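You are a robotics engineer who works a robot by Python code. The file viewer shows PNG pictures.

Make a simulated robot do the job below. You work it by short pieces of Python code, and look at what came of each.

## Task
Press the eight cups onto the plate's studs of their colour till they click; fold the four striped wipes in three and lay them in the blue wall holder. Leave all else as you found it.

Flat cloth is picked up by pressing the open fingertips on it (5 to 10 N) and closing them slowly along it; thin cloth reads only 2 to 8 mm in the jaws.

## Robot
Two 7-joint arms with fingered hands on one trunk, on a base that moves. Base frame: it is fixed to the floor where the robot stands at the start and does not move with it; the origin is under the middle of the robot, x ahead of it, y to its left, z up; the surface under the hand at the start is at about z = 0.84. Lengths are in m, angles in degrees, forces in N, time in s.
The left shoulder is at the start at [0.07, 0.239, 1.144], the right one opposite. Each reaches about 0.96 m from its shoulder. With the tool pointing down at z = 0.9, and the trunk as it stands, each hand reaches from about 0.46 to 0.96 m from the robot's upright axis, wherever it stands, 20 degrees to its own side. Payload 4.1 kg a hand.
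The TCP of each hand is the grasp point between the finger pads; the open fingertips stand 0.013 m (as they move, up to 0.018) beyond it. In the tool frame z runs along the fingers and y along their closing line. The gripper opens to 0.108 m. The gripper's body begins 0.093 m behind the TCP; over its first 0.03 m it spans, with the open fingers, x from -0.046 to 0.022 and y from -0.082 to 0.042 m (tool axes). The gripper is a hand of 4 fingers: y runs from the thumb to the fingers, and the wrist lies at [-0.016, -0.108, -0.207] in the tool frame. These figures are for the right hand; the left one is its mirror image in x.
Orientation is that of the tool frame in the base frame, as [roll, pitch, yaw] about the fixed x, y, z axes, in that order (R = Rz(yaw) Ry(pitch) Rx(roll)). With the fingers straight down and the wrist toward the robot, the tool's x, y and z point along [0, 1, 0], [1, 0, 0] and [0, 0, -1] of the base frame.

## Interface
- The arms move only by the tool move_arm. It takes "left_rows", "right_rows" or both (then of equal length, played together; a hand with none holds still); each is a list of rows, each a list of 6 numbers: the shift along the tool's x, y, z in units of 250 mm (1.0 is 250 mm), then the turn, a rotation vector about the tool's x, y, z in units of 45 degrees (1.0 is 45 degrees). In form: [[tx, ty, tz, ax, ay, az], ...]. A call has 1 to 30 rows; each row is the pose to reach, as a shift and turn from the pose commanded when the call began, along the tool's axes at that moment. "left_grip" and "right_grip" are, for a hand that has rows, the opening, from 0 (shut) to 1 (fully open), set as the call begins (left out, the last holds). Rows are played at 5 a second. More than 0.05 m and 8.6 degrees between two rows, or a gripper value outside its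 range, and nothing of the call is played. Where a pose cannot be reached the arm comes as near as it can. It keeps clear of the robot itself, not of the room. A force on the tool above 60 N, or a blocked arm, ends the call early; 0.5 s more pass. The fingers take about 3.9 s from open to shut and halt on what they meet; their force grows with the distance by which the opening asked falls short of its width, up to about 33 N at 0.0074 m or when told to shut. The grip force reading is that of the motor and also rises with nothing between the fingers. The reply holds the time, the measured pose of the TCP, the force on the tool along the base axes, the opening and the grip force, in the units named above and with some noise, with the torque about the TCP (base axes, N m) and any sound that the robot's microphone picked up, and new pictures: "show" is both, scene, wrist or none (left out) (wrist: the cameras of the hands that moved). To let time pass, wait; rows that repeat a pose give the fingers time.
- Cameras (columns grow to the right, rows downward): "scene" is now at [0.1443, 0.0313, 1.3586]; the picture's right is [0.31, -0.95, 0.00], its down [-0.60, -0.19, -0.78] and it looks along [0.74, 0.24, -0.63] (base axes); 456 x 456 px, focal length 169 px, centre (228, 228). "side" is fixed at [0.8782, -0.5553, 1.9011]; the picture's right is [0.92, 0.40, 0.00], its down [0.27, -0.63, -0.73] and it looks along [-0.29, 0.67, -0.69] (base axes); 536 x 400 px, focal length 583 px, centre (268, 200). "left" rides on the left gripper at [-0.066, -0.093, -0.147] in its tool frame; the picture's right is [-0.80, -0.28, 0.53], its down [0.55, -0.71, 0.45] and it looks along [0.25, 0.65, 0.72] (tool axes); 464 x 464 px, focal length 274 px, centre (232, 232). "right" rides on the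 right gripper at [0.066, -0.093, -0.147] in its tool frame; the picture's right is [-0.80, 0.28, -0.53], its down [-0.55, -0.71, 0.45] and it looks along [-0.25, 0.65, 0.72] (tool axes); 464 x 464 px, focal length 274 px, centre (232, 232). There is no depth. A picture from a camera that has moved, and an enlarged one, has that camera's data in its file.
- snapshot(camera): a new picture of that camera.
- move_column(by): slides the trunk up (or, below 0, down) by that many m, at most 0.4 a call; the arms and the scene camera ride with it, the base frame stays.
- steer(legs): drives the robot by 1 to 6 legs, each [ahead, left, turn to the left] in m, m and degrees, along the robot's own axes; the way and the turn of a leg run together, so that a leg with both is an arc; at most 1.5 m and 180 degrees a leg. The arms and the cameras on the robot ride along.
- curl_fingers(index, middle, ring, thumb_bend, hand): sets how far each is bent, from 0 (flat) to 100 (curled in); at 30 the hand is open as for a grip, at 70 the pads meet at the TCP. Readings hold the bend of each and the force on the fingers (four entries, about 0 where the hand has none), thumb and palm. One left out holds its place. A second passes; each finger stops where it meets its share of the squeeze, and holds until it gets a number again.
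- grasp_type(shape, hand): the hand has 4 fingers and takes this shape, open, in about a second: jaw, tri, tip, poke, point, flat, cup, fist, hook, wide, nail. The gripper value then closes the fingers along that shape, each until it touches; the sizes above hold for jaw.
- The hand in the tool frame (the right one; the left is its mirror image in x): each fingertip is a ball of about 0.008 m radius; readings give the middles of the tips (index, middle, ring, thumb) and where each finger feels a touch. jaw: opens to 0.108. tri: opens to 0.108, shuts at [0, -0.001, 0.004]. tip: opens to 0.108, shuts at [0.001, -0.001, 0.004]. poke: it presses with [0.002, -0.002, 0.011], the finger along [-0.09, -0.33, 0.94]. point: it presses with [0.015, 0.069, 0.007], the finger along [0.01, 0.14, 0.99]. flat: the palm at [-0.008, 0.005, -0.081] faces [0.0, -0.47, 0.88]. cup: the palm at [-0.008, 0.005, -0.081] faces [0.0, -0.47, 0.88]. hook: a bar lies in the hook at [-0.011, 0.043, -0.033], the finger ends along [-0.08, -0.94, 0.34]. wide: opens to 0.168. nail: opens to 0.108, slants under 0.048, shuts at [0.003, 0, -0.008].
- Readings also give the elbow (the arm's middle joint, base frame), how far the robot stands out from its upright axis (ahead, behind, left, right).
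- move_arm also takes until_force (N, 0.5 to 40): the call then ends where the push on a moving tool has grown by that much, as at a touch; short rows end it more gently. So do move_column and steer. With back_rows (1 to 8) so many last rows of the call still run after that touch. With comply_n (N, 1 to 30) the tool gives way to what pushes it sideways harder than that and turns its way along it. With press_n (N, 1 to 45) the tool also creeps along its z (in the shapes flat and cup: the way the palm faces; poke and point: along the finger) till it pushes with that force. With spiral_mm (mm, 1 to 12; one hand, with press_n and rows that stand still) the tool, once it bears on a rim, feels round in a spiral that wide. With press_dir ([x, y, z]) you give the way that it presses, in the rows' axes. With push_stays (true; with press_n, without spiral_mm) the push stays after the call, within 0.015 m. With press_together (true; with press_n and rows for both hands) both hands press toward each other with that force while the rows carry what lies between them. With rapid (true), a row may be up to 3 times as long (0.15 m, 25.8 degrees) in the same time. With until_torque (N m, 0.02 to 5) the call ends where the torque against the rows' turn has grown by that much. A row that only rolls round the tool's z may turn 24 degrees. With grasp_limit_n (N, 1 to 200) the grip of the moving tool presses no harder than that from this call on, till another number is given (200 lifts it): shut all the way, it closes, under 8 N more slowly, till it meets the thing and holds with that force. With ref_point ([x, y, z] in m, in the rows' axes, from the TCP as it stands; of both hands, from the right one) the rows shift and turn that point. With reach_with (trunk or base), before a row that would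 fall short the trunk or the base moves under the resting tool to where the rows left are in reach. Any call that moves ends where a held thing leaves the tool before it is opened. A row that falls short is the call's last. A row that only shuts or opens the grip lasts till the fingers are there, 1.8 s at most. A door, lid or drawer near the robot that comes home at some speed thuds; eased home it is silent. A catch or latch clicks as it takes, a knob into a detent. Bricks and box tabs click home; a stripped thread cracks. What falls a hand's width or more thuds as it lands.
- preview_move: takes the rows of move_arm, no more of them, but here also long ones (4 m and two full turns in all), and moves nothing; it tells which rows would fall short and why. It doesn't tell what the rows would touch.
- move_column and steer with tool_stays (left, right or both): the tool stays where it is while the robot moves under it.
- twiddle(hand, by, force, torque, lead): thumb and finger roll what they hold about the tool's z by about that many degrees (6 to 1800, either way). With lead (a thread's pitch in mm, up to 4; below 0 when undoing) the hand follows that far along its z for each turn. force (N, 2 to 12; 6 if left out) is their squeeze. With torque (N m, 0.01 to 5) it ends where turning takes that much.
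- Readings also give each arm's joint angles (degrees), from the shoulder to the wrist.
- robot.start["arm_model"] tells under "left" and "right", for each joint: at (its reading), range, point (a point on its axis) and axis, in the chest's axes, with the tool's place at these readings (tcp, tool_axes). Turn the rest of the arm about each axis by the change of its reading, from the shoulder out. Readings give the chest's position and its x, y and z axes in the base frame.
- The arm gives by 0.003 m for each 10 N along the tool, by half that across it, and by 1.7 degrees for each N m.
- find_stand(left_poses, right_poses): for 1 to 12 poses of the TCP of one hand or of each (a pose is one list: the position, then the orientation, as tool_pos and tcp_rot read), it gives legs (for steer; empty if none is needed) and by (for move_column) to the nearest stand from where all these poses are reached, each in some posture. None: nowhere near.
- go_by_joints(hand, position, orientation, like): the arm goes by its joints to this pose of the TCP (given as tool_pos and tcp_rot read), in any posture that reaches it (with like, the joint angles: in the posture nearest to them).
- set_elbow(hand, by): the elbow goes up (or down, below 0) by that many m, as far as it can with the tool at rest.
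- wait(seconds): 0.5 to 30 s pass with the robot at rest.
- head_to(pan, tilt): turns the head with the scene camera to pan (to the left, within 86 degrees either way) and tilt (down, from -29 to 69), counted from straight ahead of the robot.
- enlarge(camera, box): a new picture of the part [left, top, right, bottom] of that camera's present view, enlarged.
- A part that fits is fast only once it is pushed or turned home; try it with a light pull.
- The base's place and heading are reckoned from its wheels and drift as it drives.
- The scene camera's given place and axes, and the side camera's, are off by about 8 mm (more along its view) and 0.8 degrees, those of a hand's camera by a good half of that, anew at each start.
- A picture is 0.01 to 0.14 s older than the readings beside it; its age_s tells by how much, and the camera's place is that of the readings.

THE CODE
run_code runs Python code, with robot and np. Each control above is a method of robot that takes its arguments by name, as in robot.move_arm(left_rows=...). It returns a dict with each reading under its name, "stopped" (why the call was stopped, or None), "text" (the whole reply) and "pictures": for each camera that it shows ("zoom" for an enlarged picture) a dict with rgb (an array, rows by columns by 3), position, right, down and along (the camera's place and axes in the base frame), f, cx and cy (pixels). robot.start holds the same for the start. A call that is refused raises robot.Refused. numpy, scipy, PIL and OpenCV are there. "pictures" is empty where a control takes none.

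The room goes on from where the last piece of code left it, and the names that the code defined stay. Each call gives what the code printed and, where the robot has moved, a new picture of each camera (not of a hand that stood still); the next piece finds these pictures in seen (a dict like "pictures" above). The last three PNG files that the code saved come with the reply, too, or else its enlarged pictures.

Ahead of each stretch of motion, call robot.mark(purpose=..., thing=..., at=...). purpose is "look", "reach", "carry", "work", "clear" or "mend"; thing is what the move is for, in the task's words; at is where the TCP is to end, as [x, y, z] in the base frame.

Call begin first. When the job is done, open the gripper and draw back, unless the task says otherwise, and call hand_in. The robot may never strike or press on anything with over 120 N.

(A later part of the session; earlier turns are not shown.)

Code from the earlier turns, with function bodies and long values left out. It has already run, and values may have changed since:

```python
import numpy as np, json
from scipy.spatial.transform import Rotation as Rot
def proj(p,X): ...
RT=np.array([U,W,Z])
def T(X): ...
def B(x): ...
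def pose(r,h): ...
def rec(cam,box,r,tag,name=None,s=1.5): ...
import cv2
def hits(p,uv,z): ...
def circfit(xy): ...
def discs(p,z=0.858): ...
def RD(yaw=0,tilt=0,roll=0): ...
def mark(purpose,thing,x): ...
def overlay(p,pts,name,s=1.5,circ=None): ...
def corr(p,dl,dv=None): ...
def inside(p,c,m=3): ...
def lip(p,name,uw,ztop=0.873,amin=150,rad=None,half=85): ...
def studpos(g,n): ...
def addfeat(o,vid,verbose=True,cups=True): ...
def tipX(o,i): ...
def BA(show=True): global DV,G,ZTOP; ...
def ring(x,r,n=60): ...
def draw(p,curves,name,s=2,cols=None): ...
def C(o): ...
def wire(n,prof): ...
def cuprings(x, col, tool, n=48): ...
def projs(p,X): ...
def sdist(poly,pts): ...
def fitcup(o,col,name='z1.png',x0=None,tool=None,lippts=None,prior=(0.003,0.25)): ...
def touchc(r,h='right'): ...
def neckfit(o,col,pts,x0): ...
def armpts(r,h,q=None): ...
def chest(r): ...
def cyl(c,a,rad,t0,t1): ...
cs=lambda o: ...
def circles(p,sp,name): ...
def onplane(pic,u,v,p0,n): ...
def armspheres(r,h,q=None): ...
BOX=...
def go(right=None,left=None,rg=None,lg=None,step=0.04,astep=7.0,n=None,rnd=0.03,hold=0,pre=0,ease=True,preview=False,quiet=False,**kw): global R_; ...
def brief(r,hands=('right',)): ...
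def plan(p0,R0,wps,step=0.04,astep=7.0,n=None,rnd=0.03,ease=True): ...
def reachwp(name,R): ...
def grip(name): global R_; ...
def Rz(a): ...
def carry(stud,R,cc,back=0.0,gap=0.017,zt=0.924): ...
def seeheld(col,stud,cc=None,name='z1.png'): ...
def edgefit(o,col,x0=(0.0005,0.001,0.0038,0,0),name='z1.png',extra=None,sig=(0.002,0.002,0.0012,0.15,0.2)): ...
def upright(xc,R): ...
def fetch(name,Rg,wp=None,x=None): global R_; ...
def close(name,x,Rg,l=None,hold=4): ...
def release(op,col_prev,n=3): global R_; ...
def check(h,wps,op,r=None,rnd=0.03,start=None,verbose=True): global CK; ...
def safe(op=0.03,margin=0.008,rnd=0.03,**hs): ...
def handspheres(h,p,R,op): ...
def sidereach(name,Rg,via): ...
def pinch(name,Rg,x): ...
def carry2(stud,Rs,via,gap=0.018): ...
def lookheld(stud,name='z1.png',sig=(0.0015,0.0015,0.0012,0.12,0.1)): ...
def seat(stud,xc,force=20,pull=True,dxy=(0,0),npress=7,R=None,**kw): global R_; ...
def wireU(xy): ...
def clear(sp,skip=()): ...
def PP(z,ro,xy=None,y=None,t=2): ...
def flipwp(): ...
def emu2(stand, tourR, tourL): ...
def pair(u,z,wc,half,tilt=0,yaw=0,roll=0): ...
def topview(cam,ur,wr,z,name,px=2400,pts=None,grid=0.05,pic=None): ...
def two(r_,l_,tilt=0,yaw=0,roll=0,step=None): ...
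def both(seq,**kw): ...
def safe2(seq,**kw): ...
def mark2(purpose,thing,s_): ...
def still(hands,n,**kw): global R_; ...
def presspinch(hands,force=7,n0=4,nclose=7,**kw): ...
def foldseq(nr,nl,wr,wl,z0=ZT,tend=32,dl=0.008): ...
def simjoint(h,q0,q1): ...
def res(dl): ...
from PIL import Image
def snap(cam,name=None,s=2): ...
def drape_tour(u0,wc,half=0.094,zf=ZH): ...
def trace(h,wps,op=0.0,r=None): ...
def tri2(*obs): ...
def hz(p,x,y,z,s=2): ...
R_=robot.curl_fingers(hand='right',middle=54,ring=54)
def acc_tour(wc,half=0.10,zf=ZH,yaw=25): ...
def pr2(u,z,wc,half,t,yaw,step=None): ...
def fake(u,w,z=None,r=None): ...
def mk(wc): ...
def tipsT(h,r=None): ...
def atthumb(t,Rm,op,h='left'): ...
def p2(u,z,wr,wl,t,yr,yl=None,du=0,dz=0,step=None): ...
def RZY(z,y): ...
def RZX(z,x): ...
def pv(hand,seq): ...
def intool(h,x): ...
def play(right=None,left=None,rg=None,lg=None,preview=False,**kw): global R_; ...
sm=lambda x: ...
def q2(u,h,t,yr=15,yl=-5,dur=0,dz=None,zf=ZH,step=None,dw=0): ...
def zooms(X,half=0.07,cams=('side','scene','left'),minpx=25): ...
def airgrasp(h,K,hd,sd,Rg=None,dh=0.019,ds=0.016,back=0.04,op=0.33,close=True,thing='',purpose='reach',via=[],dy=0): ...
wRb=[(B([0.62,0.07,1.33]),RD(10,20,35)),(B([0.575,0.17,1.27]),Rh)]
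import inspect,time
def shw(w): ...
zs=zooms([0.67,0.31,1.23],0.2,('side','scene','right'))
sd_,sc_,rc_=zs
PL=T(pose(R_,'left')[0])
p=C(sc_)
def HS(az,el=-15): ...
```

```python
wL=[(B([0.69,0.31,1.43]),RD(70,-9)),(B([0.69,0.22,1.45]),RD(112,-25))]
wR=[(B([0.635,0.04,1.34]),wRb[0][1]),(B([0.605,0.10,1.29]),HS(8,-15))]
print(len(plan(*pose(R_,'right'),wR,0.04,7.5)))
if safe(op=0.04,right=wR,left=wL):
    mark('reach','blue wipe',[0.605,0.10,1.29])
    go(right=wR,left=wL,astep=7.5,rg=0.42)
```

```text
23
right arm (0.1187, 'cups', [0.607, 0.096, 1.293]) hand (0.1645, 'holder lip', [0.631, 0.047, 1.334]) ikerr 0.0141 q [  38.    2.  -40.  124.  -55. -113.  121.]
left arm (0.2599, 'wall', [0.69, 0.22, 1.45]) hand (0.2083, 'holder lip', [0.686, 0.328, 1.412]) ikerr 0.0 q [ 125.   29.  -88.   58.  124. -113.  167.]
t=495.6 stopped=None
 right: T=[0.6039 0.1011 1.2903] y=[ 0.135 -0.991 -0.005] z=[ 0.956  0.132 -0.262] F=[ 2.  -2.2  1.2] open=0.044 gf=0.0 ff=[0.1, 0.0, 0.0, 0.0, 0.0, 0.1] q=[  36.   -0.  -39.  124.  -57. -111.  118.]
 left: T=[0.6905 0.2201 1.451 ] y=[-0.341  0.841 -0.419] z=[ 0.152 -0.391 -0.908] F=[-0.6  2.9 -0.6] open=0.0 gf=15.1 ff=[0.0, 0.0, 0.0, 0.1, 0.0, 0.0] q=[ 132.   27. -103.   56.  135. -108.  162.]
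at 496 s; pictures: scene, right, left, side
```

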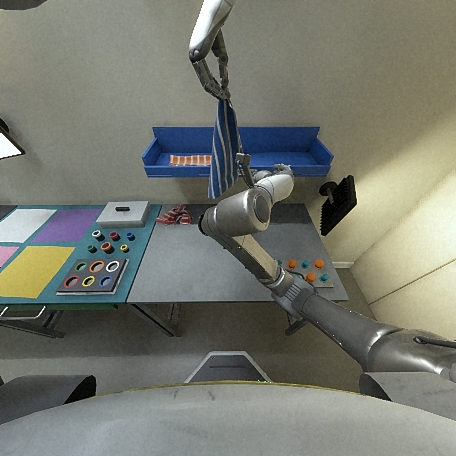

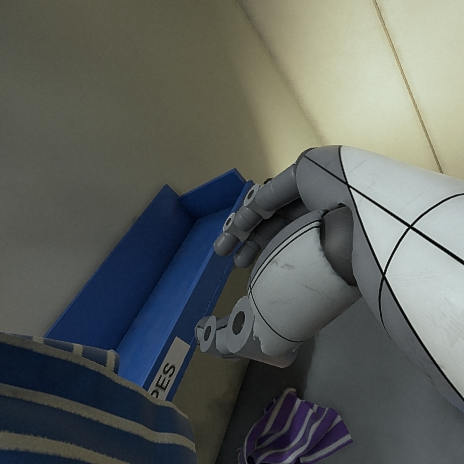

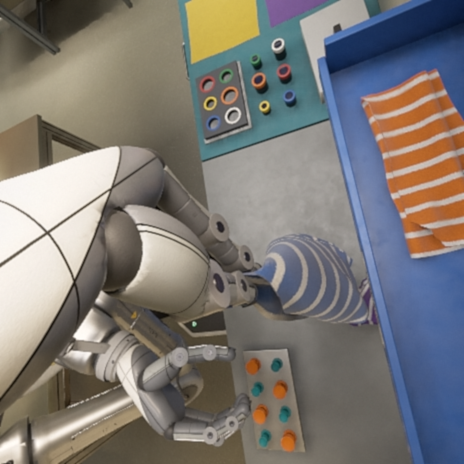

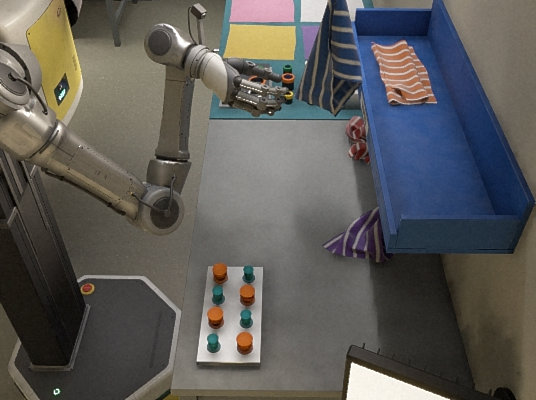

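```python
zs=zooms([0.69,0.18,1.27],0.13,('side','scene','right'))
for z in zs: print(z['cam'],T(z['position']).round(3))
```

```text
side [ 0.594 -0.852  1.901]
scene [0.167 0.212 1.541]
right [0.466 0.174 1.392]
at 500 s; pictures: z1.png, z2.png, z3.png
```

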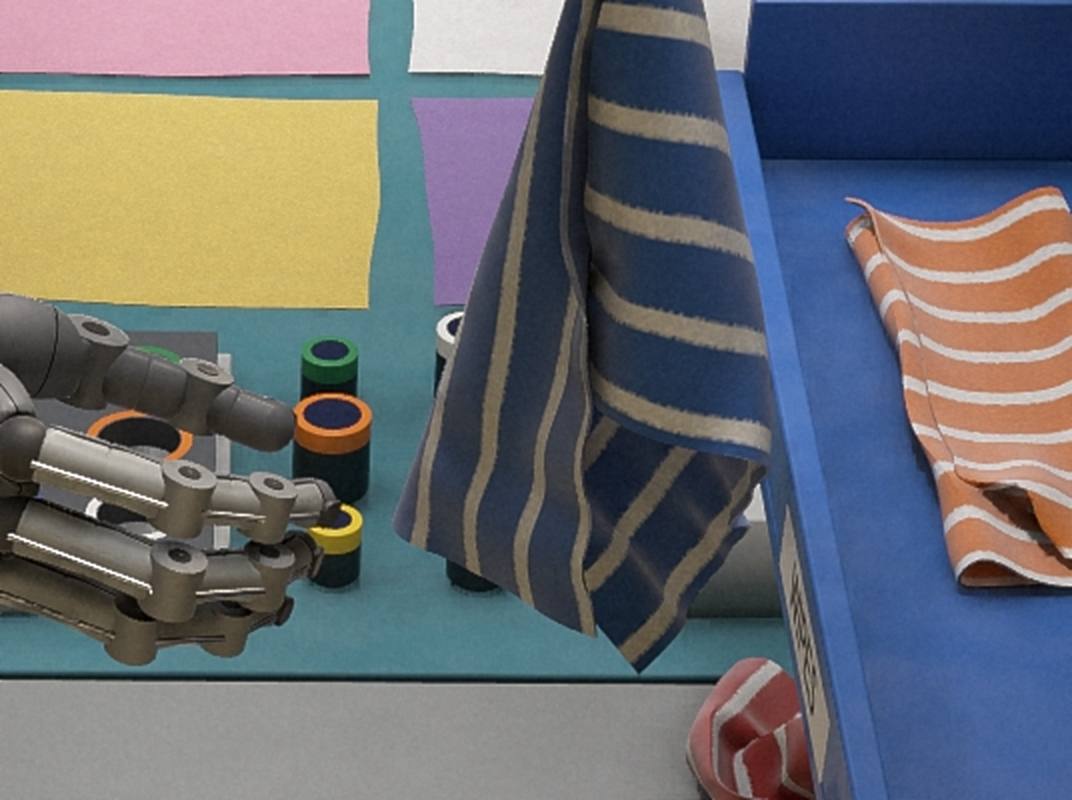

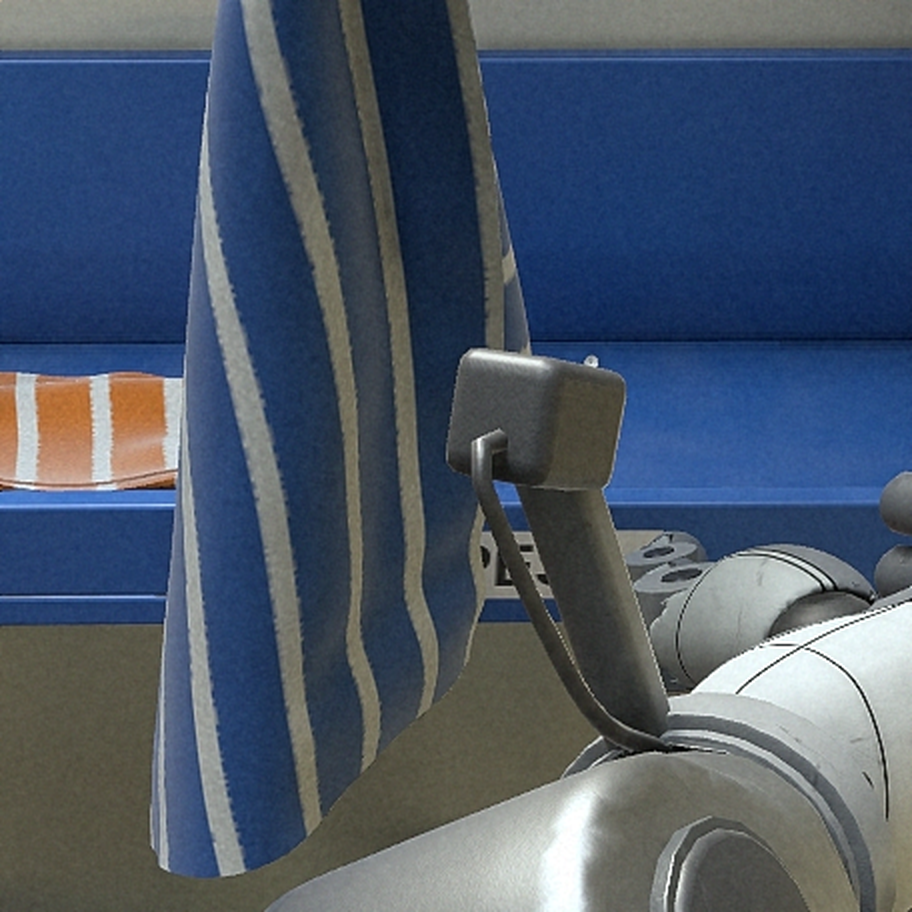

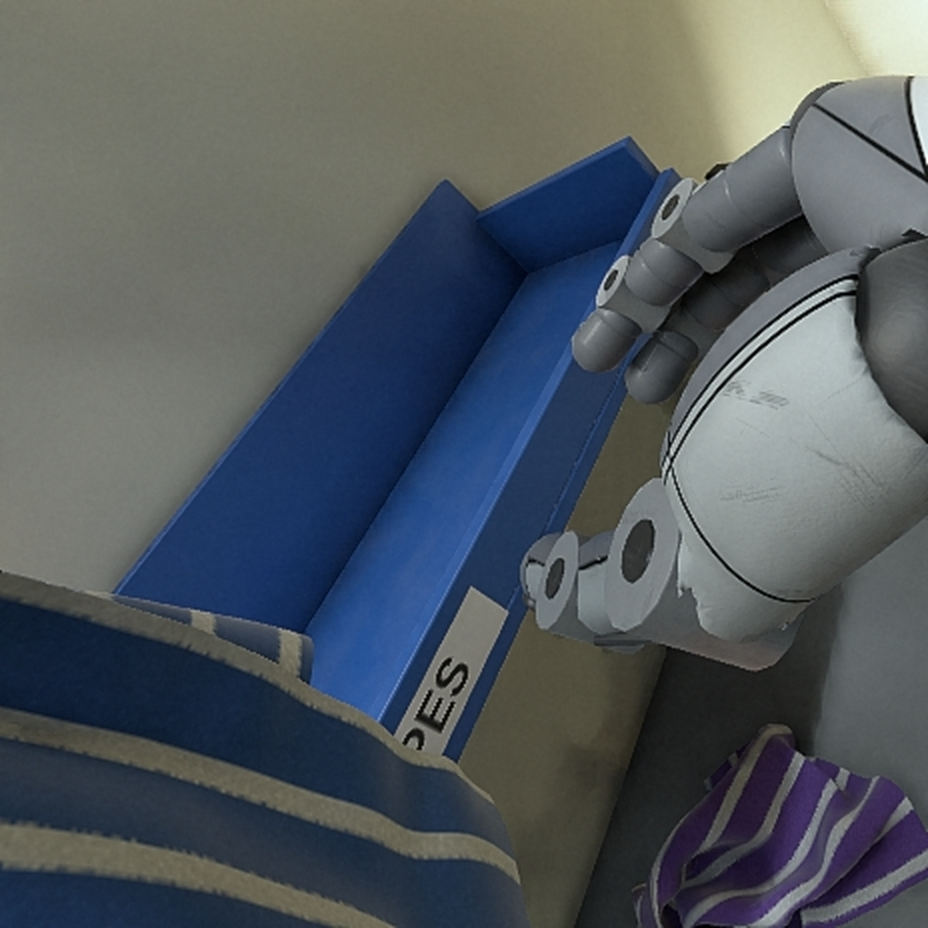

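```python
lf_=rec('left',[230,190,400,360],R_,'l','z1.png',2)
sd2=rec('side',[290,0,380,120],R_,'s','z2.png',2)
print(T(lf_['position']))
sd_,sc_,rc_=zs
print('TR',tri2((sd_,596,636,2),(sc_,462,672,2)))
print('fold',tri2((sd_,396,535,2),(sc_,230,876,2)))
print('hem fold',tri2((sd_,690,452,2),(rc_,312,636,2)))
```

```text
[0.7581 0.2245 1.6237]
TR (array([0.715, 0.175, 1.184]), [0.0017, 0.0017])
fold (array([0.644, 0.253, 1.164]), [0.006, 0.006])
hem fold (array([0.737, 0.154, 1.269]), [0.0011, 0.0011])
at 500 s; pictures: z1.png, z2.png
```

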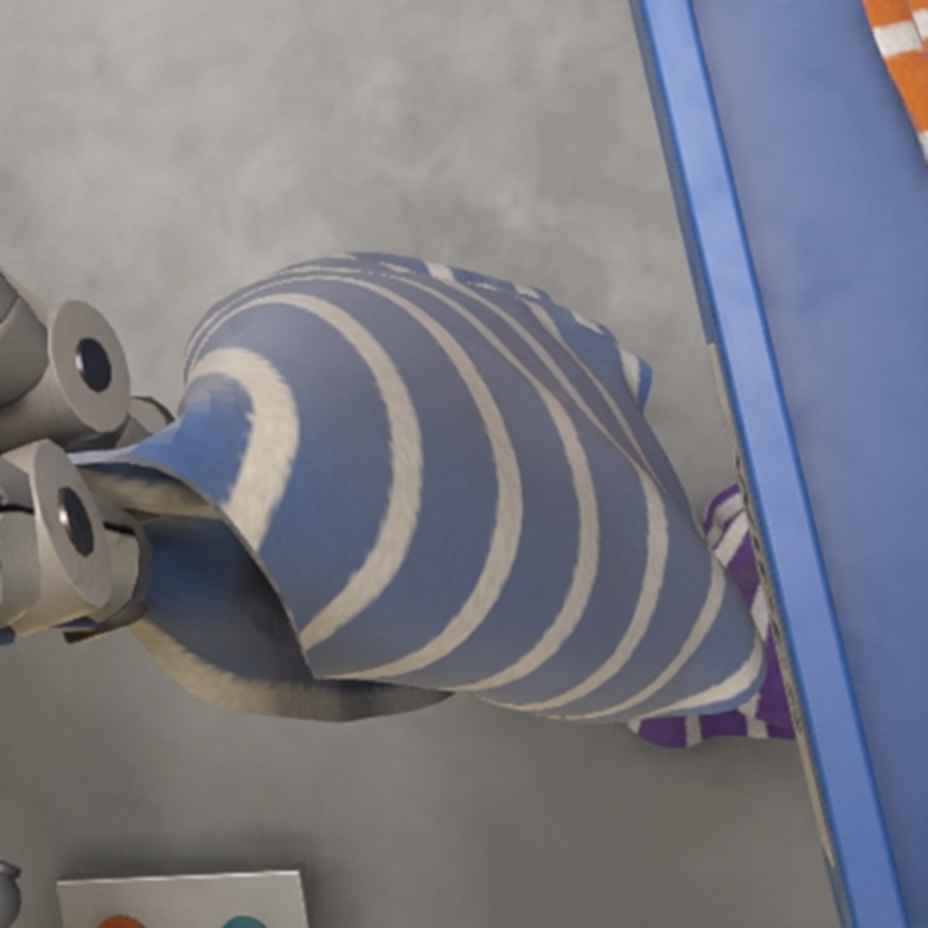

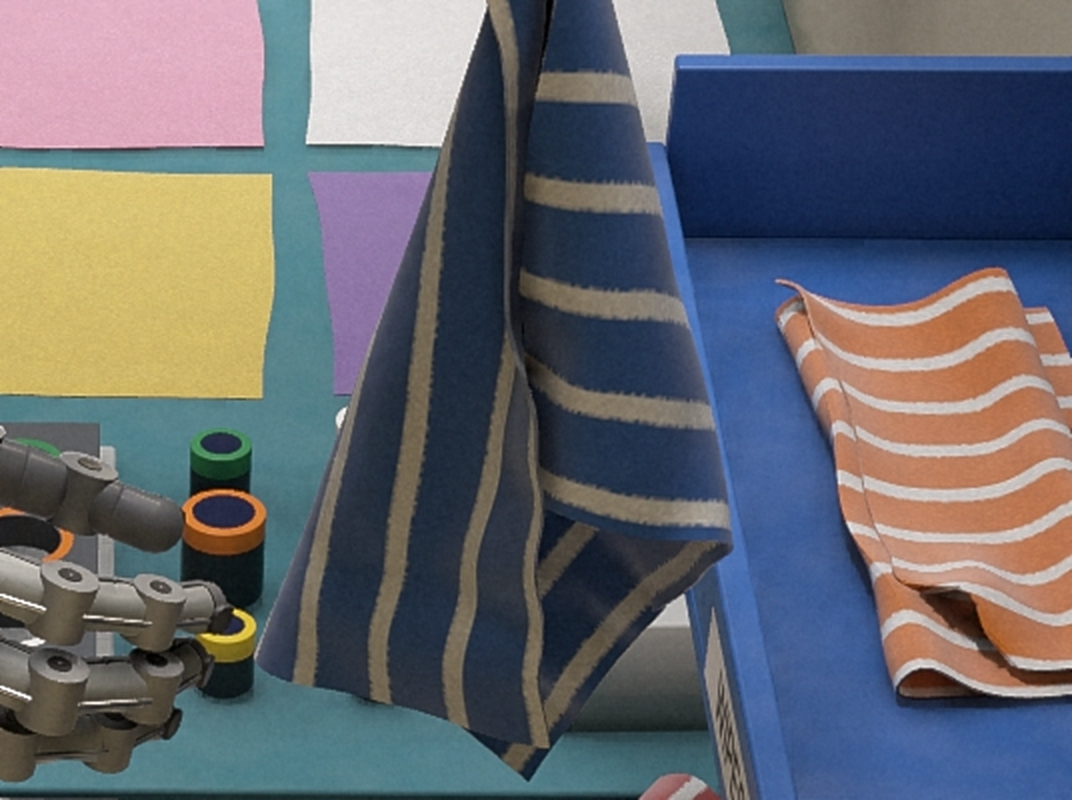

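```python
import scipy.sparse as sp_, scipy.linalg as sla, scipy.optimize as sopt
try:
    import numba; print('numba')
except Exception as e: print('no numba')
try:
    import matplotlib; print('mpl')
except Exception as e: print('no mpl')
class Cloth:
    # material coords: a along hem (0..0.25), b along stripes (0..0.30)
    def __init__(s,na=11,nb=13,ell=0.03,diag=0,A=0.25,Bb=0.30):
        s.na,s.nb=na,nb; a,b=np.meshgrid(np.linspace(0,A,na),np.linspace(0,Bb,nb),indexing='ij'); s.m=np.c_[a.ravel(),b.ravel()]; n=s.n=na*nb
        I=lambda i,j:i*nb+j; tr=[]
        for i in range(na-1):
            for j in range(nb-1):
                if diag==0: tr+=[(I(i,j),I(i+1,j),I(i+1,j+1)),(I(i,j),I(i+1,j+1),I(i,j+1))]
                else: tr+=[(I(i,j),I(i+1,j),I(i,j+1)),(I(i+1,j),I(i+1,j+1),I(i,j+1))]
        s.tr=np.array(tr); E={}
        for t in tr:
            for k in range(3): E.setdefault(tuple(sorted((t[k],t[(k+1)%3]))),[]).append(t[(k+2)%3])
        s.e=np.array(list(E)); s.l0=np.linalg.norm(s.m[s.e[:,0]]-s.m[s.e[:,1]],axis=1)
        s.mass=np.full(n,A*Bb/n); Q=np.zeros((n,n)); cr=lambda p,q:abs(p[0]*q[1]-p[1]*q[0]); cot=lambda p,q:(p@q)/cr(p,q)
        for (i,j),o in E.items():
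            if len(o)<2: continue
            k,l=o; x=s.m; e0=x[j]-x[i]; e1=x[k]-x[i]; e2=x[l]-x[i]; e3=x[k]-x[j]; e4=x[l]-x[j]
            c01,c02,c03,c04=cot(e0,e1),cot(e0,e2),cot(-e0,e3),cot(-e0,e4); K=np.array([c03+c04,c01+c02,-c01-c03,-c02-c04])
            Q[np.ix_([i,j,k,l],[i,j,k,l])]+=3/((cr(e0,e1)+cr(e0,e2))/2)*np.outer(K,K)/3
        s.Q=Q; s.ell=ell; s.G=sp_.csr_matrix((np.r_[np.ones(len(s.e)),-np.ones(len(s.e))],(np.r_[np.arange(len(s.e)),np.arange(len(s.e))],np.r_[s.e[:,0],s.e[:,1]])),shape=(len(s.e),n)); s.Gt=s.G.T.tocsr()
        s.ks=150.0; s.x=None; s.corn=dict(P=I(0,0),H=I(na-1,0),S=I(0,nb-1),D=I(na-1,nb-1)); s.I=I
    def energy(s,xf,free,X):
        X[free]=xf.reshape(-1,3); d=s.G@X; l=np.sqrt((d*d).sum(1)); st=l-s.l0; QX=(s.Q@X)*9.81*s.ell**3
        Eg=0.5*s.ks*(st@st)+0.5*(X*QX).sum()+9.81*(s.mass@X[:,2]); g=s.Gt@(d*(s.ks*st/l)[:,None])+QX; g[:,2]+=9.81*s.mass
        return Eg*1e3,g[free].ravel()*1e3
    def relax(s,pins,xp,it=3000):
        free=np.setdiff1d(np.arange(s.n),pins); X=s.x.copy(); X[pins]=xp
        r=sopt.minimize(s.energy,X[free].ravel(),args=(free,X),jac=True,method='L-BFGS-B',options=dict(maxiter=it,maxfun=it*2,ftol=1e-13,gtol=1e-5,maxcor=20))
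        X[free]=r.x.reshape(-1,3); s.x=X; return r.nit
def toolpts(m,hand='left',a0=0.019,b0=0.016):
    sg=-1 if hand=='left' else 1
    return np.c_[sg*(m[:,0]-a0),np.zeros(len(m)),m[:,1]-b0]
def hangpose(c,P,Rt,hand='left',pins=None,carry=True,it=3000):
    pins=pins if pins is not None else [c.I(0,0),c.I(1,0),c.I(0,1),c.I(1,1)]
    xp=P+toolpts(c.m[pins],hand)@Rt.T
    if carry and hasattr(c,'P'):
        c.x=c.x-c.P+P
    c.P=np.array(P); return c.relax(pins,xp,it)
def initcone(c,P,Rt,side=-1,hand='left'):
    t=toolpts(c.m,hand); t[:,1]=side*1.5*t[:,0]**2; c.x=P+t@Rt.T; c.P=np.array(P)
def draw(cs,name,size=300,span=0.42):
    rows=[]
    for view in ('top','front','side'):
        ims=[]
        for c,x,lab in cs:
            im=np.full((size,size,3),255,np.uint8); x=x-x[0]
            if view=='top': uv=np.c_[-x[:,1],-x[:,0]]*1.8+span/2; dep=-x[:,2]*-1
            elif view=='front': uv=np.c_[-x[:,1]+span/2,-x[:,2]+0.02]; dep=-x[:,0]
            else: uv=np.c_[x[:,0]+span/2,-x[:,2]+0.02]; dep=-x[:,1]
            uv=(uv*size/span*8).astype(np.int32)
            if view=='top':
                for ids,col in (([c.I(i,0) for i in range(c.na)],(255,0,0)),([c.I(0,j) for j in range(c.nb)],(0,160,0)),([c.I(c.na-1,j) for j in range(c.nb)],(0,0,255)),([c.I(i,c.nb-1) for i in range(c.na)],(0,0,0))):
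                    cv2.polylines(im,[uv[ids]],False,col,2,cv2.LINE_AA,3)
                cv2.putText(im,lab,(3,14),0,0.45,(0,0,0),1)
            else:
                for t in c.tr[np.argsort(dep[c.tr].mean(1))]:
                    p=uv[t].astype(float); o=(p[1,0]-p[0,0])*(p[2,1]-p[0,1])-(p[1,1]-p[0,1])*(p[2,0]-p[0,0]); k=int(c.m[t,0].min()/0.0249)%2
                    col=((90,130,230) if k else (170,190,240)) if o>0 else ((200,130,60) if k else (230,190,140)); cv2.fillConvexPoly(im,uv[t],col,cv2.LINE_8,3)
                    for a_,b_ in((0,1),(1,2),(2,0)):
                        if c.m[t[a_],1]==0 and c.m[t[b_],1]==0: cv2.line(im,tuple(map(int,uv[t[a_]])),tuple(map(int,uv[t[b_]])),(255,0,0),2,cv2.LINE_AA,3)
            cv2.circle(im,tuple(map(int,uv[c.corn['H']]//8)),4,(255,0,0),-1); ims.append(im)
        rows.append(np.hstack(ims))
    Image.fromarray(np.vstack(rows)).save(name)
TR_=lambda Rb:RT@Rb
t0=time.time(); out=[]
for diag in (0,1):
  for ell in (0.02,0.03):
    c=Cloth(ell=ell,diag=diag); P=np.array([0.685,0.33,1.41]); Rt=TR_(RD(25,8)); initcone(c,P,Rt); n=hangpose(c,P,Rt,it=6000)
    print(diag,ell,n,{k:c.x[v].round(3).tolist() for k,v in c.corn.items()},round(time.time()-t0,1)); out.append((c,c.x.copy(),f'd{diag} l{ell}'))
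draw(out,'z1.png')
```

```text
no numba
no mpl
0 0.02 2043 {'P': [0.675, 0.346, 1.426], 'H': [0.724, 0.371, 1.207], 'S': [0.698, 0.377, 1.128], 'D': [0.619, 0.327, 1.052]} 0.6
0 0.03 3002 {'P': [0.675, 0.346, 1.426], 'H': [0.706, 0.383, 1.209], 'S': [0.737, 0.405, 1.138], 'D': [0.654, 0.243, 1.055]} 1.2
1 0.02 2871 {'P': [0.675, 0.346, 1.426], 'H': [0.612, 0.417, 1.254], 'S': [0.698, 0.391, 1.13], 'D': [0.663, 0.273, 1.043]} 1.8
1 0.03 2403 {'P': [0.675, 0.346, 1.426], 'H': [0.687, 0.139, 1.292], 'S': [0.785, 0.436, 1.163], 'D': [0.648, 0.284, 1.042]} 2.4
at 500 s; pictures: z1.png
```

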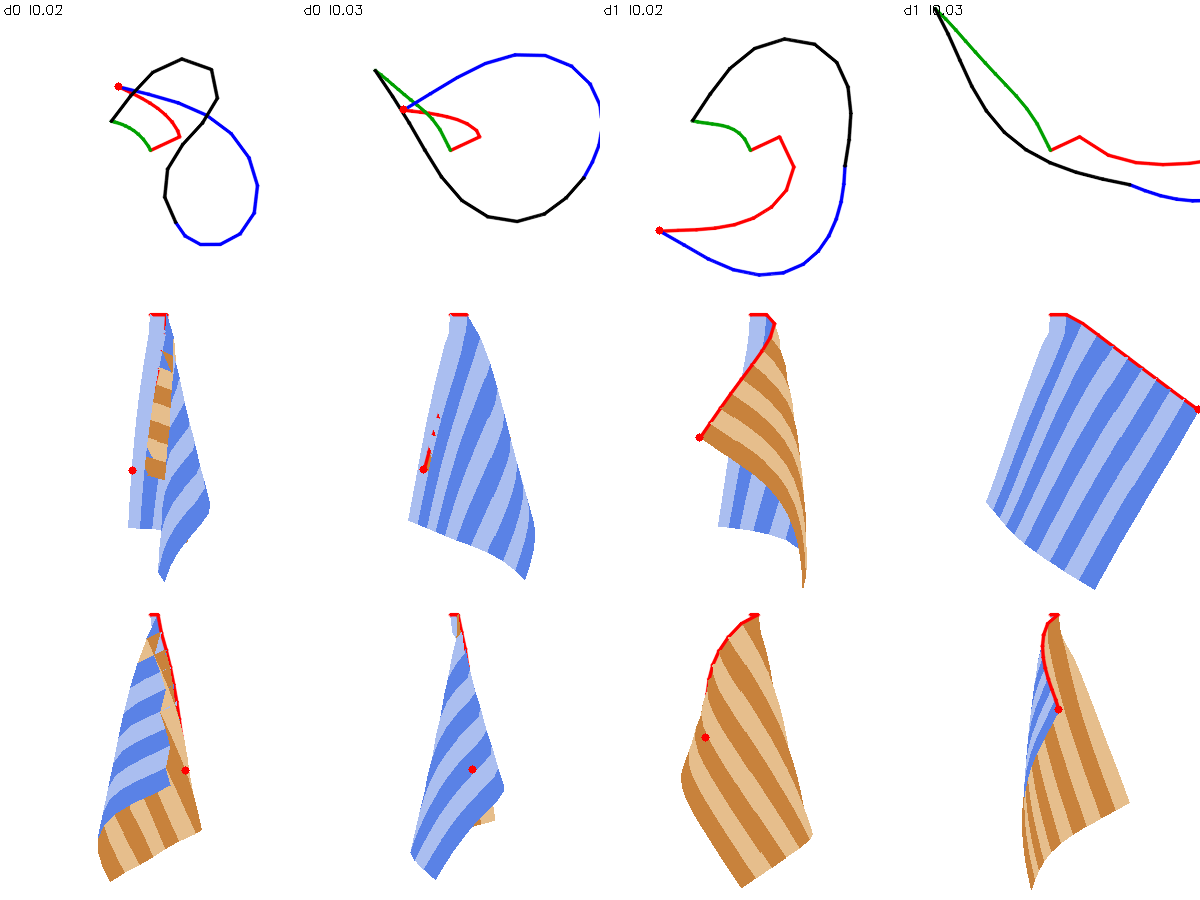

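```python
def initcone(c,P,Rt,side=-1,hand='left',al=17,ph0=40):
    sg=-1 if hand=='left' else 1
    r=np.linalg.norm(c.m,axis=1); th=np.arctan2(c.m[:,0],c.m[:,1]); a=np.radians(al); ph=th/np.sin(a)-np.radians(ph0)
    t=np.c_[sg*r*np.sin(a)*np.sin(ph),-side*r*np.sin(a)*np.cos(ph),r*np.cos(a)]
    t+=np.array([-sg*0.019,0,-0.016]); c.x=P+t@Rt.T; c.P=np.array(P)
def rollpath(c,P0,R0,P1,R1,n=6,hand='left',pins=None):
    rv=Rot.from_matrix(R0.T@R1).as_rotvec(); Rp=R0
    for k in range(1,n+1):
        f=k/n; Rk=R0@Rot.from_rotvec(rv*f).as_matrix(); P=np.array(P0)*(1-f)+np.array(P1)*f
        dv=Rot.from_matrix(Rk@Rp.T).as_rotvec(); c.x=(c.x-c.P)@Rot.from_rotvec([0,0,dv[2]]).as_matrix().T+c.P; Rp=Rk
        hangpose(c,P,Rk,hand,pins)
PA=np.array([0.685,0.33,1.41]); RA=TR_(RD(25,8)); PB=np.array([0.69,0.22,1.451]); RB=TR_(RD(112,-25))
def dline(c,ids,X):
    p=c.x[ids]; q=np.vstack([np.linspace(p[i],p[i+1],6) for i in range(len(p)-1)]); return np.linalg.norm(q-X,axis=1).min()
res=[]
for na,nb in ((11,13),(14,16)):
 for diag in (0,1):
  for ell in (0.013,0.016,0.02,0.025):
    c=Cloth(na,nb,ell=ell,diag=diag); pins=[c.I(0,0),c.I(1,0),c.I(0,1),c.I(1,1)]; initcone(c,PA,RA); hangpose(c,PA,RA,it=6000); xa=c.x.copy()
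    blue=[c.I(c.na-1,j) for j in range(c.nb)]; blk=[c.I(i,c.nb-1) for i in range(c.na)]
    eA=[np.linalg.norm(c.x[c.corn['D']]-[0.705,0.276,1.068]),dline(c,blue,[0.603,0.281,1.228]),np.linalg.norm(c.x[c.corn['H']]-[0.635,0.327,1.225])]
    rollpath(c,PA,RA,PB,RB,4); eB=[np.linalg.norm(c.x[c.corn['S']]-[0.715,0.175,1.184]),dline(c,blk,[0.644,0.253,1.164]),dline(c,blue,[0.737,0.154,1.269])]
    res.append((np.sum(eA+eB),c,xa,c.x.copy(),f'n{na} d{diag} l{ell}')); print(res[-1][4],np.round(eA,3),np.round(eB,3))
res.sort(key=lambda r:r[0])
draw([(r[1],r[k],r[4]+' AB'[k-1]) for r in res[:3] for k in (2,3)],'z1.png',240)
```

```text
n11 d0 l0.013 [0.083 0.098 0.087] [0.081 0.026 0.046]
n11 d0 l0.016 [0.079 0.117 0.102] [0.088 0.019 0.038]
n11 d0 l0.02 [0.074 0.111 0.11 ] [0.097 0.012 0.058]
n11 d0 l0.025 [0.066 0.093 0.111] [0.106 0.013 0.098]
n11 d1 l0.013 [0.048 0.065 0.067] [0.046 0.074 0.104]
n11 d1 l0.016 [0.048 0.064 0.079] [0.047 0.081 0.126]
n11 d1 l0.02 [0.049 0.063 0.097] [0.046 0.082 0.165]
n11 d1 l0.025 [0.048 0.054 0.114] [0.048 0.083 0.185]
n14 d0 l0.013 [0.081 0.084 0.075] [0.085 0.023 0.054]
n14 d0 l0.016 [0.079 0.11  0.094] [0.095 0.016 0.041]
n14 d0 l0.02 [0.071 0.12  0.111] [0.104 0.008 0.063]
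n14 d0 l0.025 [0.059 0.099 0.116] [0.114 0.015 0.109]
n14 d1 l0.013 [0.047 0.075 0.072] [0.063 0.063 0.082]
n14 d1 l0.016 [0.046 0.074 0.083] [0.064 0.076 0.106]
n14 d1 l0.02 [0.047 0.071 0.096] [0.063 0.091 0.149]
n14 d1 l0.025 [0.044 0.058 0.108] [0.065 0.09  0.184]
at 500 s; pictures: z1.png
```

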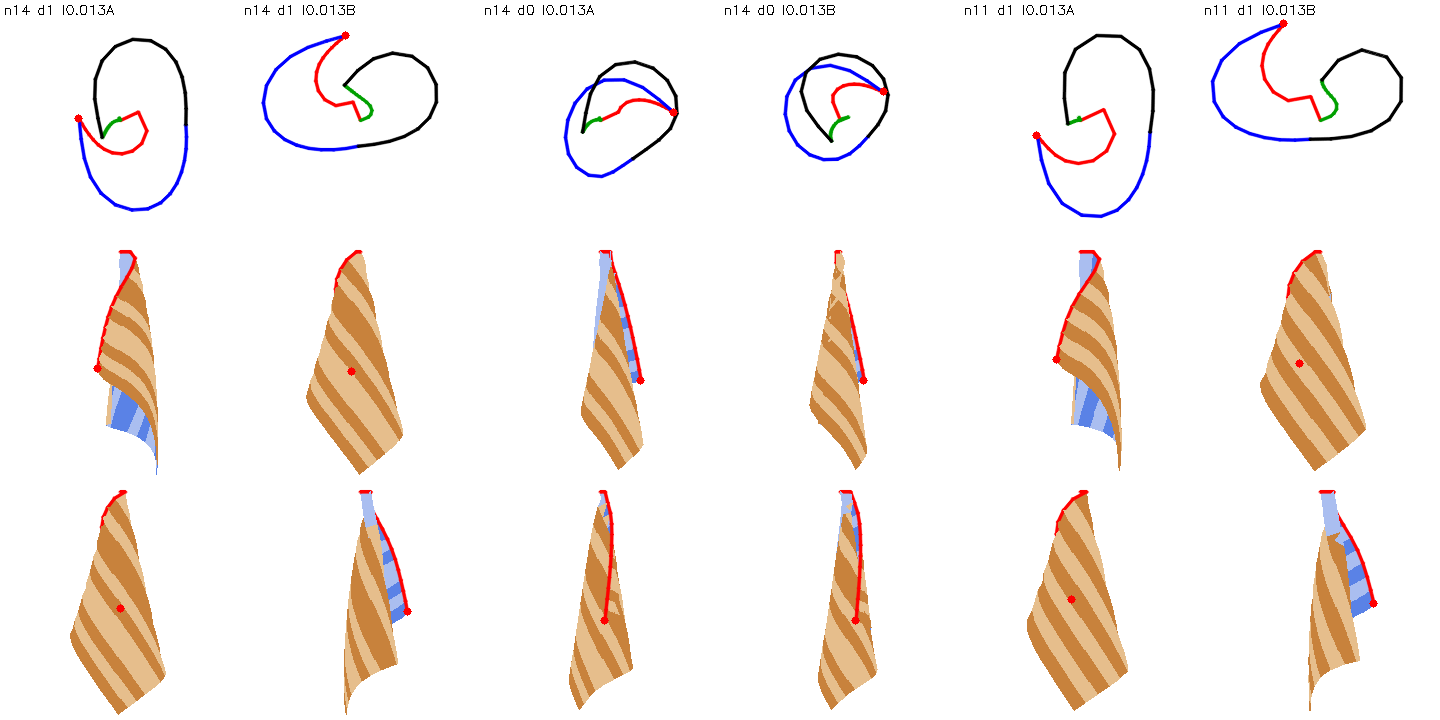

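```python
def setpins(c,kind,curl,gam,a0=0.019,b0=0.016):
    I=c.I
    c.pins={0:[I(0,0),I(1,0),I(0,1),I(1,1)],1:[I(0,1),I(1,1),I(2,1),I(1,0)],2:[I(0,1),I(1,1),I(1,0)],3:[I(0,1),I(1,1),I(2,1),I(0,0),I(1,0),I(2,0)],4:[I(0,0),I(1,1),I(1,0)]}[kind]
    m=c.m[c.pins]-c.m[I(1,1)]; g=np.radians(gam); k=np.radians(curl)
    # curl about the axis through vertex (1,1) along b (kinds 1,3) or along the diagonal (0,2,4)
    ax=np.array([0,1.0]) if kind in(1,3) else c.m[I(1,1)]/np.linalg.norm(c.m[I(1,1)]); nx=np.array([ax[1],-ax[0]]); s_=m@ax; t_=m@nx
    m2=np.outer(s_,ax)+np.outer(t_*np.cos(k),nx); y=-np.abs(t_)*np.sin(k)
    m2=m2@np.array([[np.cos(g),np.sin(g)],[-np.sin(g),np.cos(g)]]); c.tp=np.c_[-m2[:,0],y,m2[:,1]+0.004]
def hangpose(c,P,Rt,hand='left',pins=None,carry=True,it=2500):
    xp=P+(c.tp*[1 if hand=='left' else -1,1,1])@Rt.T
    if hasattr(c,'P'): c.x=c.x-c.P+P
    c.P=np.array(P); return c.relax(c.pins,xp,it)
rng=np.random.default_rng(0); res=[]; t0=time.time(); CL={}
def trial(n,diag,ell,kind,curl,gam):
    import copy
    if (n,diag) not in CL: CL[n,diag]=Cloth(*n,diag=diag)
    c=copy.copy(CL[n,diag]); c.ell=ell; setpins(c,kind,curl,gam); initcone(c,PA,RA); hangpose(c,PA,RA,it=4000); xa=c.x.copy()
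    blue=[c.I(c.na-1,j) for j in range(c.nb)]; blk=[c.I(i,c.nb-1) for i in range(c.na)]
    eA=[np.linalg.norm(c.x[c.corn['D']]-[0.705,0.276,1.068]),dline(c,blue,[0.603,0.281,1.228]),np.linalg.norm(c.x[c.corn['H']]-[0.635,0.327,1.225])]
    if sum(eA)>0.2: return (sum(eA)+0.3,c,xa,xa,(n,diag,round(ell,4),kind,round(curl),round(gam)),np.round(eA,3))
    rollpath(c,PA,RA,PB,RB,2); eB=[np.linalg.norm(c.x[c.corn['S']]-[0.715,0.175,1.184]),dline(c,blk,[0.644,0.253,1.164]),dline(c,blue,[0.737,0.154,1.269])]
    return (np.sum(eA+eB),c,xa,c.x.copy(),(n,diag,round(ell,4),kind,round(curl),round(gam)),np.round(eA+eB,3))
while time.time()-t0<50:
    res.append(trial([(11,13),(9,11)][rng.integers(2)],rng.integers(2),rng.uniform(0.013,0.03),rng.integers(5),rng.uniform(0,40),rng.uniform(-10,40)))
res.sort(key=lambda r:r[0]); print(len(res))
for r in res[:10]: print(round(r[0],3),r[4],r[5])
draw([(r[1],r[k],str(r[4][1:])+' AB'[k-1]) for r in res[:3] for k in (2,3)],'z1.png',240)
```

```text
62
0.238 ((11, 13), np.int64(1), 0.0161, np.int64(4), 39, 30) [0.05  0.017 0.047 0.088 0.017 0.019]
0.245 ((11, 13), np.int64(1), 0.0155, np.int64(4), 39, 34) [0.057 0.018 0.044 0.091 0.019 0.018]
0.251 ((9, 11), np.int64(0), 0.0268, np.int64(2), 26, 36) [0.074 0.023 0.037 0.073 0.024 0.02 ]
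0.252 ((9, 11), np.int64(0), 0.0259, np.int64(0), 21, 36) [0.074 0.027 0.032 0.072 0.025 0.023]
0.263 ((11, 13), np.int64(0), 0.0293, np.int64(3), 37, 27) [0.026 0.014 0.039 0.13  0.038 0.016]
0.271 ((11, 13), np.int64(0), 0.0292, np.int64(0), 17, 21) [0.04  0.038 0.048 0.098 0.012 0.034]
0.276 ((11, 13), np.int64(1), 0.0168, np.int64(0), 12, 19) [0.035 0.009 0.056 0.089 0.039 0.049]
0.28 ((11, 13), np.int64(0), 0.0281, np.int64(0), 14, 19) [0.032 0.045 0.057 0.095 0.008 0.042]
0.28 ((9, 11), np.int64(0), 0.0285, np.int64(4), 33, 11) [0.018 0.044 0.076 0.094 0.02  0.029]
0.297 ((11, 13), np.int64(1), 0.0197, np.int64(0), 36, 18) [0.039 0.02  0.072 0.095 0.023 0.05 ]
at 500 s; pictures: z1.png
```

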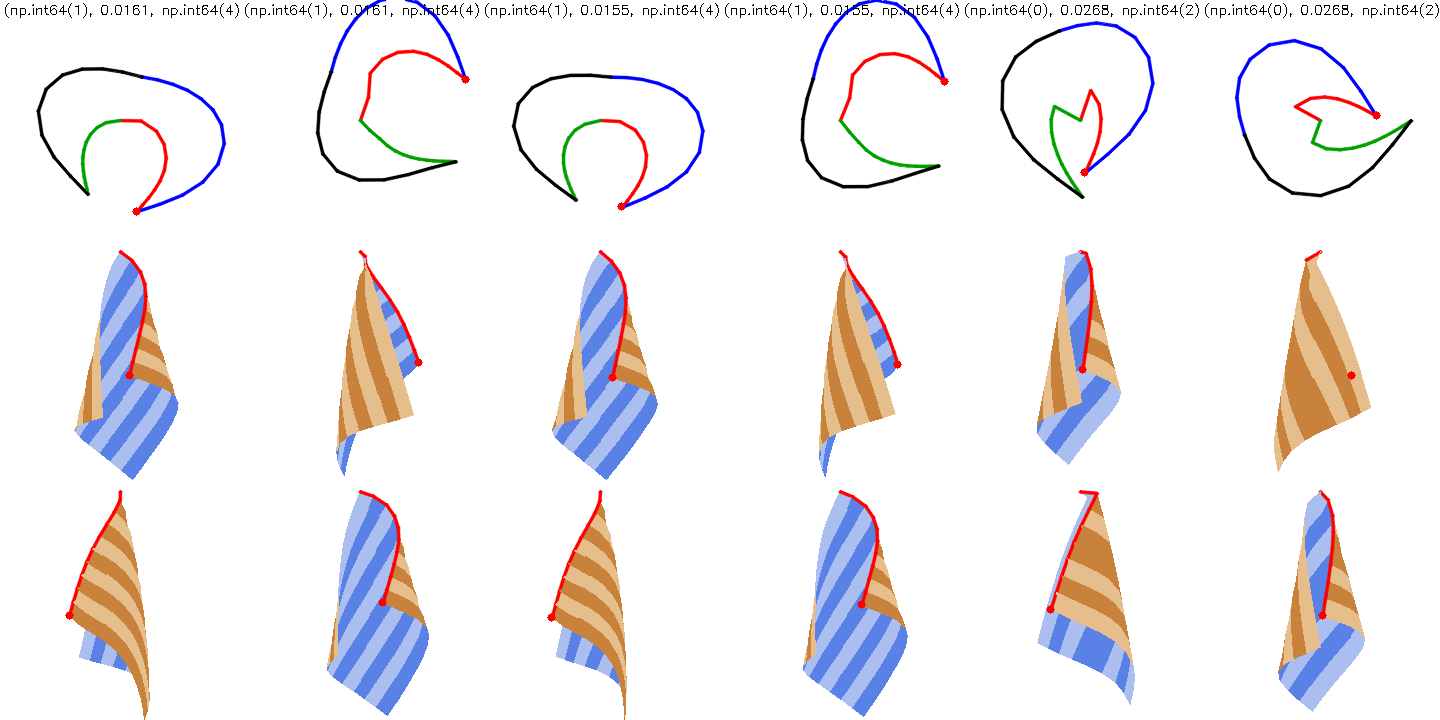

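```python
import copy
def RDt(yaw,tilt,rollY=0): return TR_(RD(yaw,tilt))@Rot.from_rotvec([0,np.radians(rollY),0]).as_matrix()
def metr(c):
    H=c.x[c.corn['H']]; sidef=np.where((c.m[:,0]<0.06)&(c.m[:,1]>0.08))[0]; gap=np.linalg.norm(c.x[sidef]-H,axis=1).min()
    s_=c.x[c.I(c.na-1,1)]-H; s_/=np.linalg.norm(s_); return round(gap,3),(H-c.P).round(3).tolist(),round(np.degrees(np.arctan2(s_[1],s_[0]))),round(np.degrees(np.arcsin(s_[2])))
MOD=[res[0],res[2],res[4],res[6]]
for k,r in enumerate(MOD[:3]):
    out=[]
    for tilt,ro in ((0,0),(40,0),(80,0),(0,-30),(40,40),(0,45)):
        c=copy.copy(r[1]); c.x=r[2].copy(); c.P=PA.copy(); rollpath(c,PA,RA,PA,RDt(0,tilt,ro),4); print(k,tilt,ro,metr(c)); out.append((c,c.x.copy(),f't{tilt} r{ro}'))
    draw(out,f'z{k+1}.png',240)
```

```text
0 0 0 (np.float64(0.07), [-0.095, 0.034, -0.18], -99, -20)
0 40 0 (np.float64(0.035), [-0.057, 0.006, -0.215], -111, 0)
0 80 0 (np.float64(0.041), [-0.056, -0.004, -0.214], -132, 9)
0 0 -30 (np.float64(0.062), [-0.018, 0.093, -0.174], -163, -20)
0 40 40 (np.float64(0.052), [-0.03, -0.047, -0.218], -58, 5)
0 0 45 (np.float64(0.046), [-0.048, -0.045, -0.215], -26, -6)
1 0 0 (np.float64(0.017), [-0.079, 0.024, -0.183], -79, -17)
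1 40 0 (np.float64(0.017), [-0.094, 0.008, -0.197], -35, -18)
1 80 0 (np.float64(0.059), [-0.066, 0.037, -0.209], -32, -13)
1 0 -30 (np.float64(0.023), [0.038, 0.041, -0.185], 176, -14)
1 40 40 (np.float64(0.02), [-0.083, -0.023, -0.207], 3, -15)
1 0 45 (np.float64(0.039), [-0.014, -0.067, -0.213], 45, -9)
2 0 0 (np.float64(0.019), [-0.044, 0.051, -0.171], -127, -17)
2 40 0 (np.float64(0.096), [-0.119, 0.017, -0.169], -54, -31)
2 80 0 (np.float64(0.049), [-0.082, 0.018, -0.195], -42, -20)
2 0 -30 (np.float64(0.032), [0.044, 0.002, -0.166], 143, -13)
2 40 40 (np.float64(0.019), [-0.062, -0.065, -0.208], 17, -17)
2 0 45 (np.float64(0.061), [-0.101, -0.088, -0.186], 42, -29)
at 500 s; pictures: z1.png, z2.png, z3.png
```

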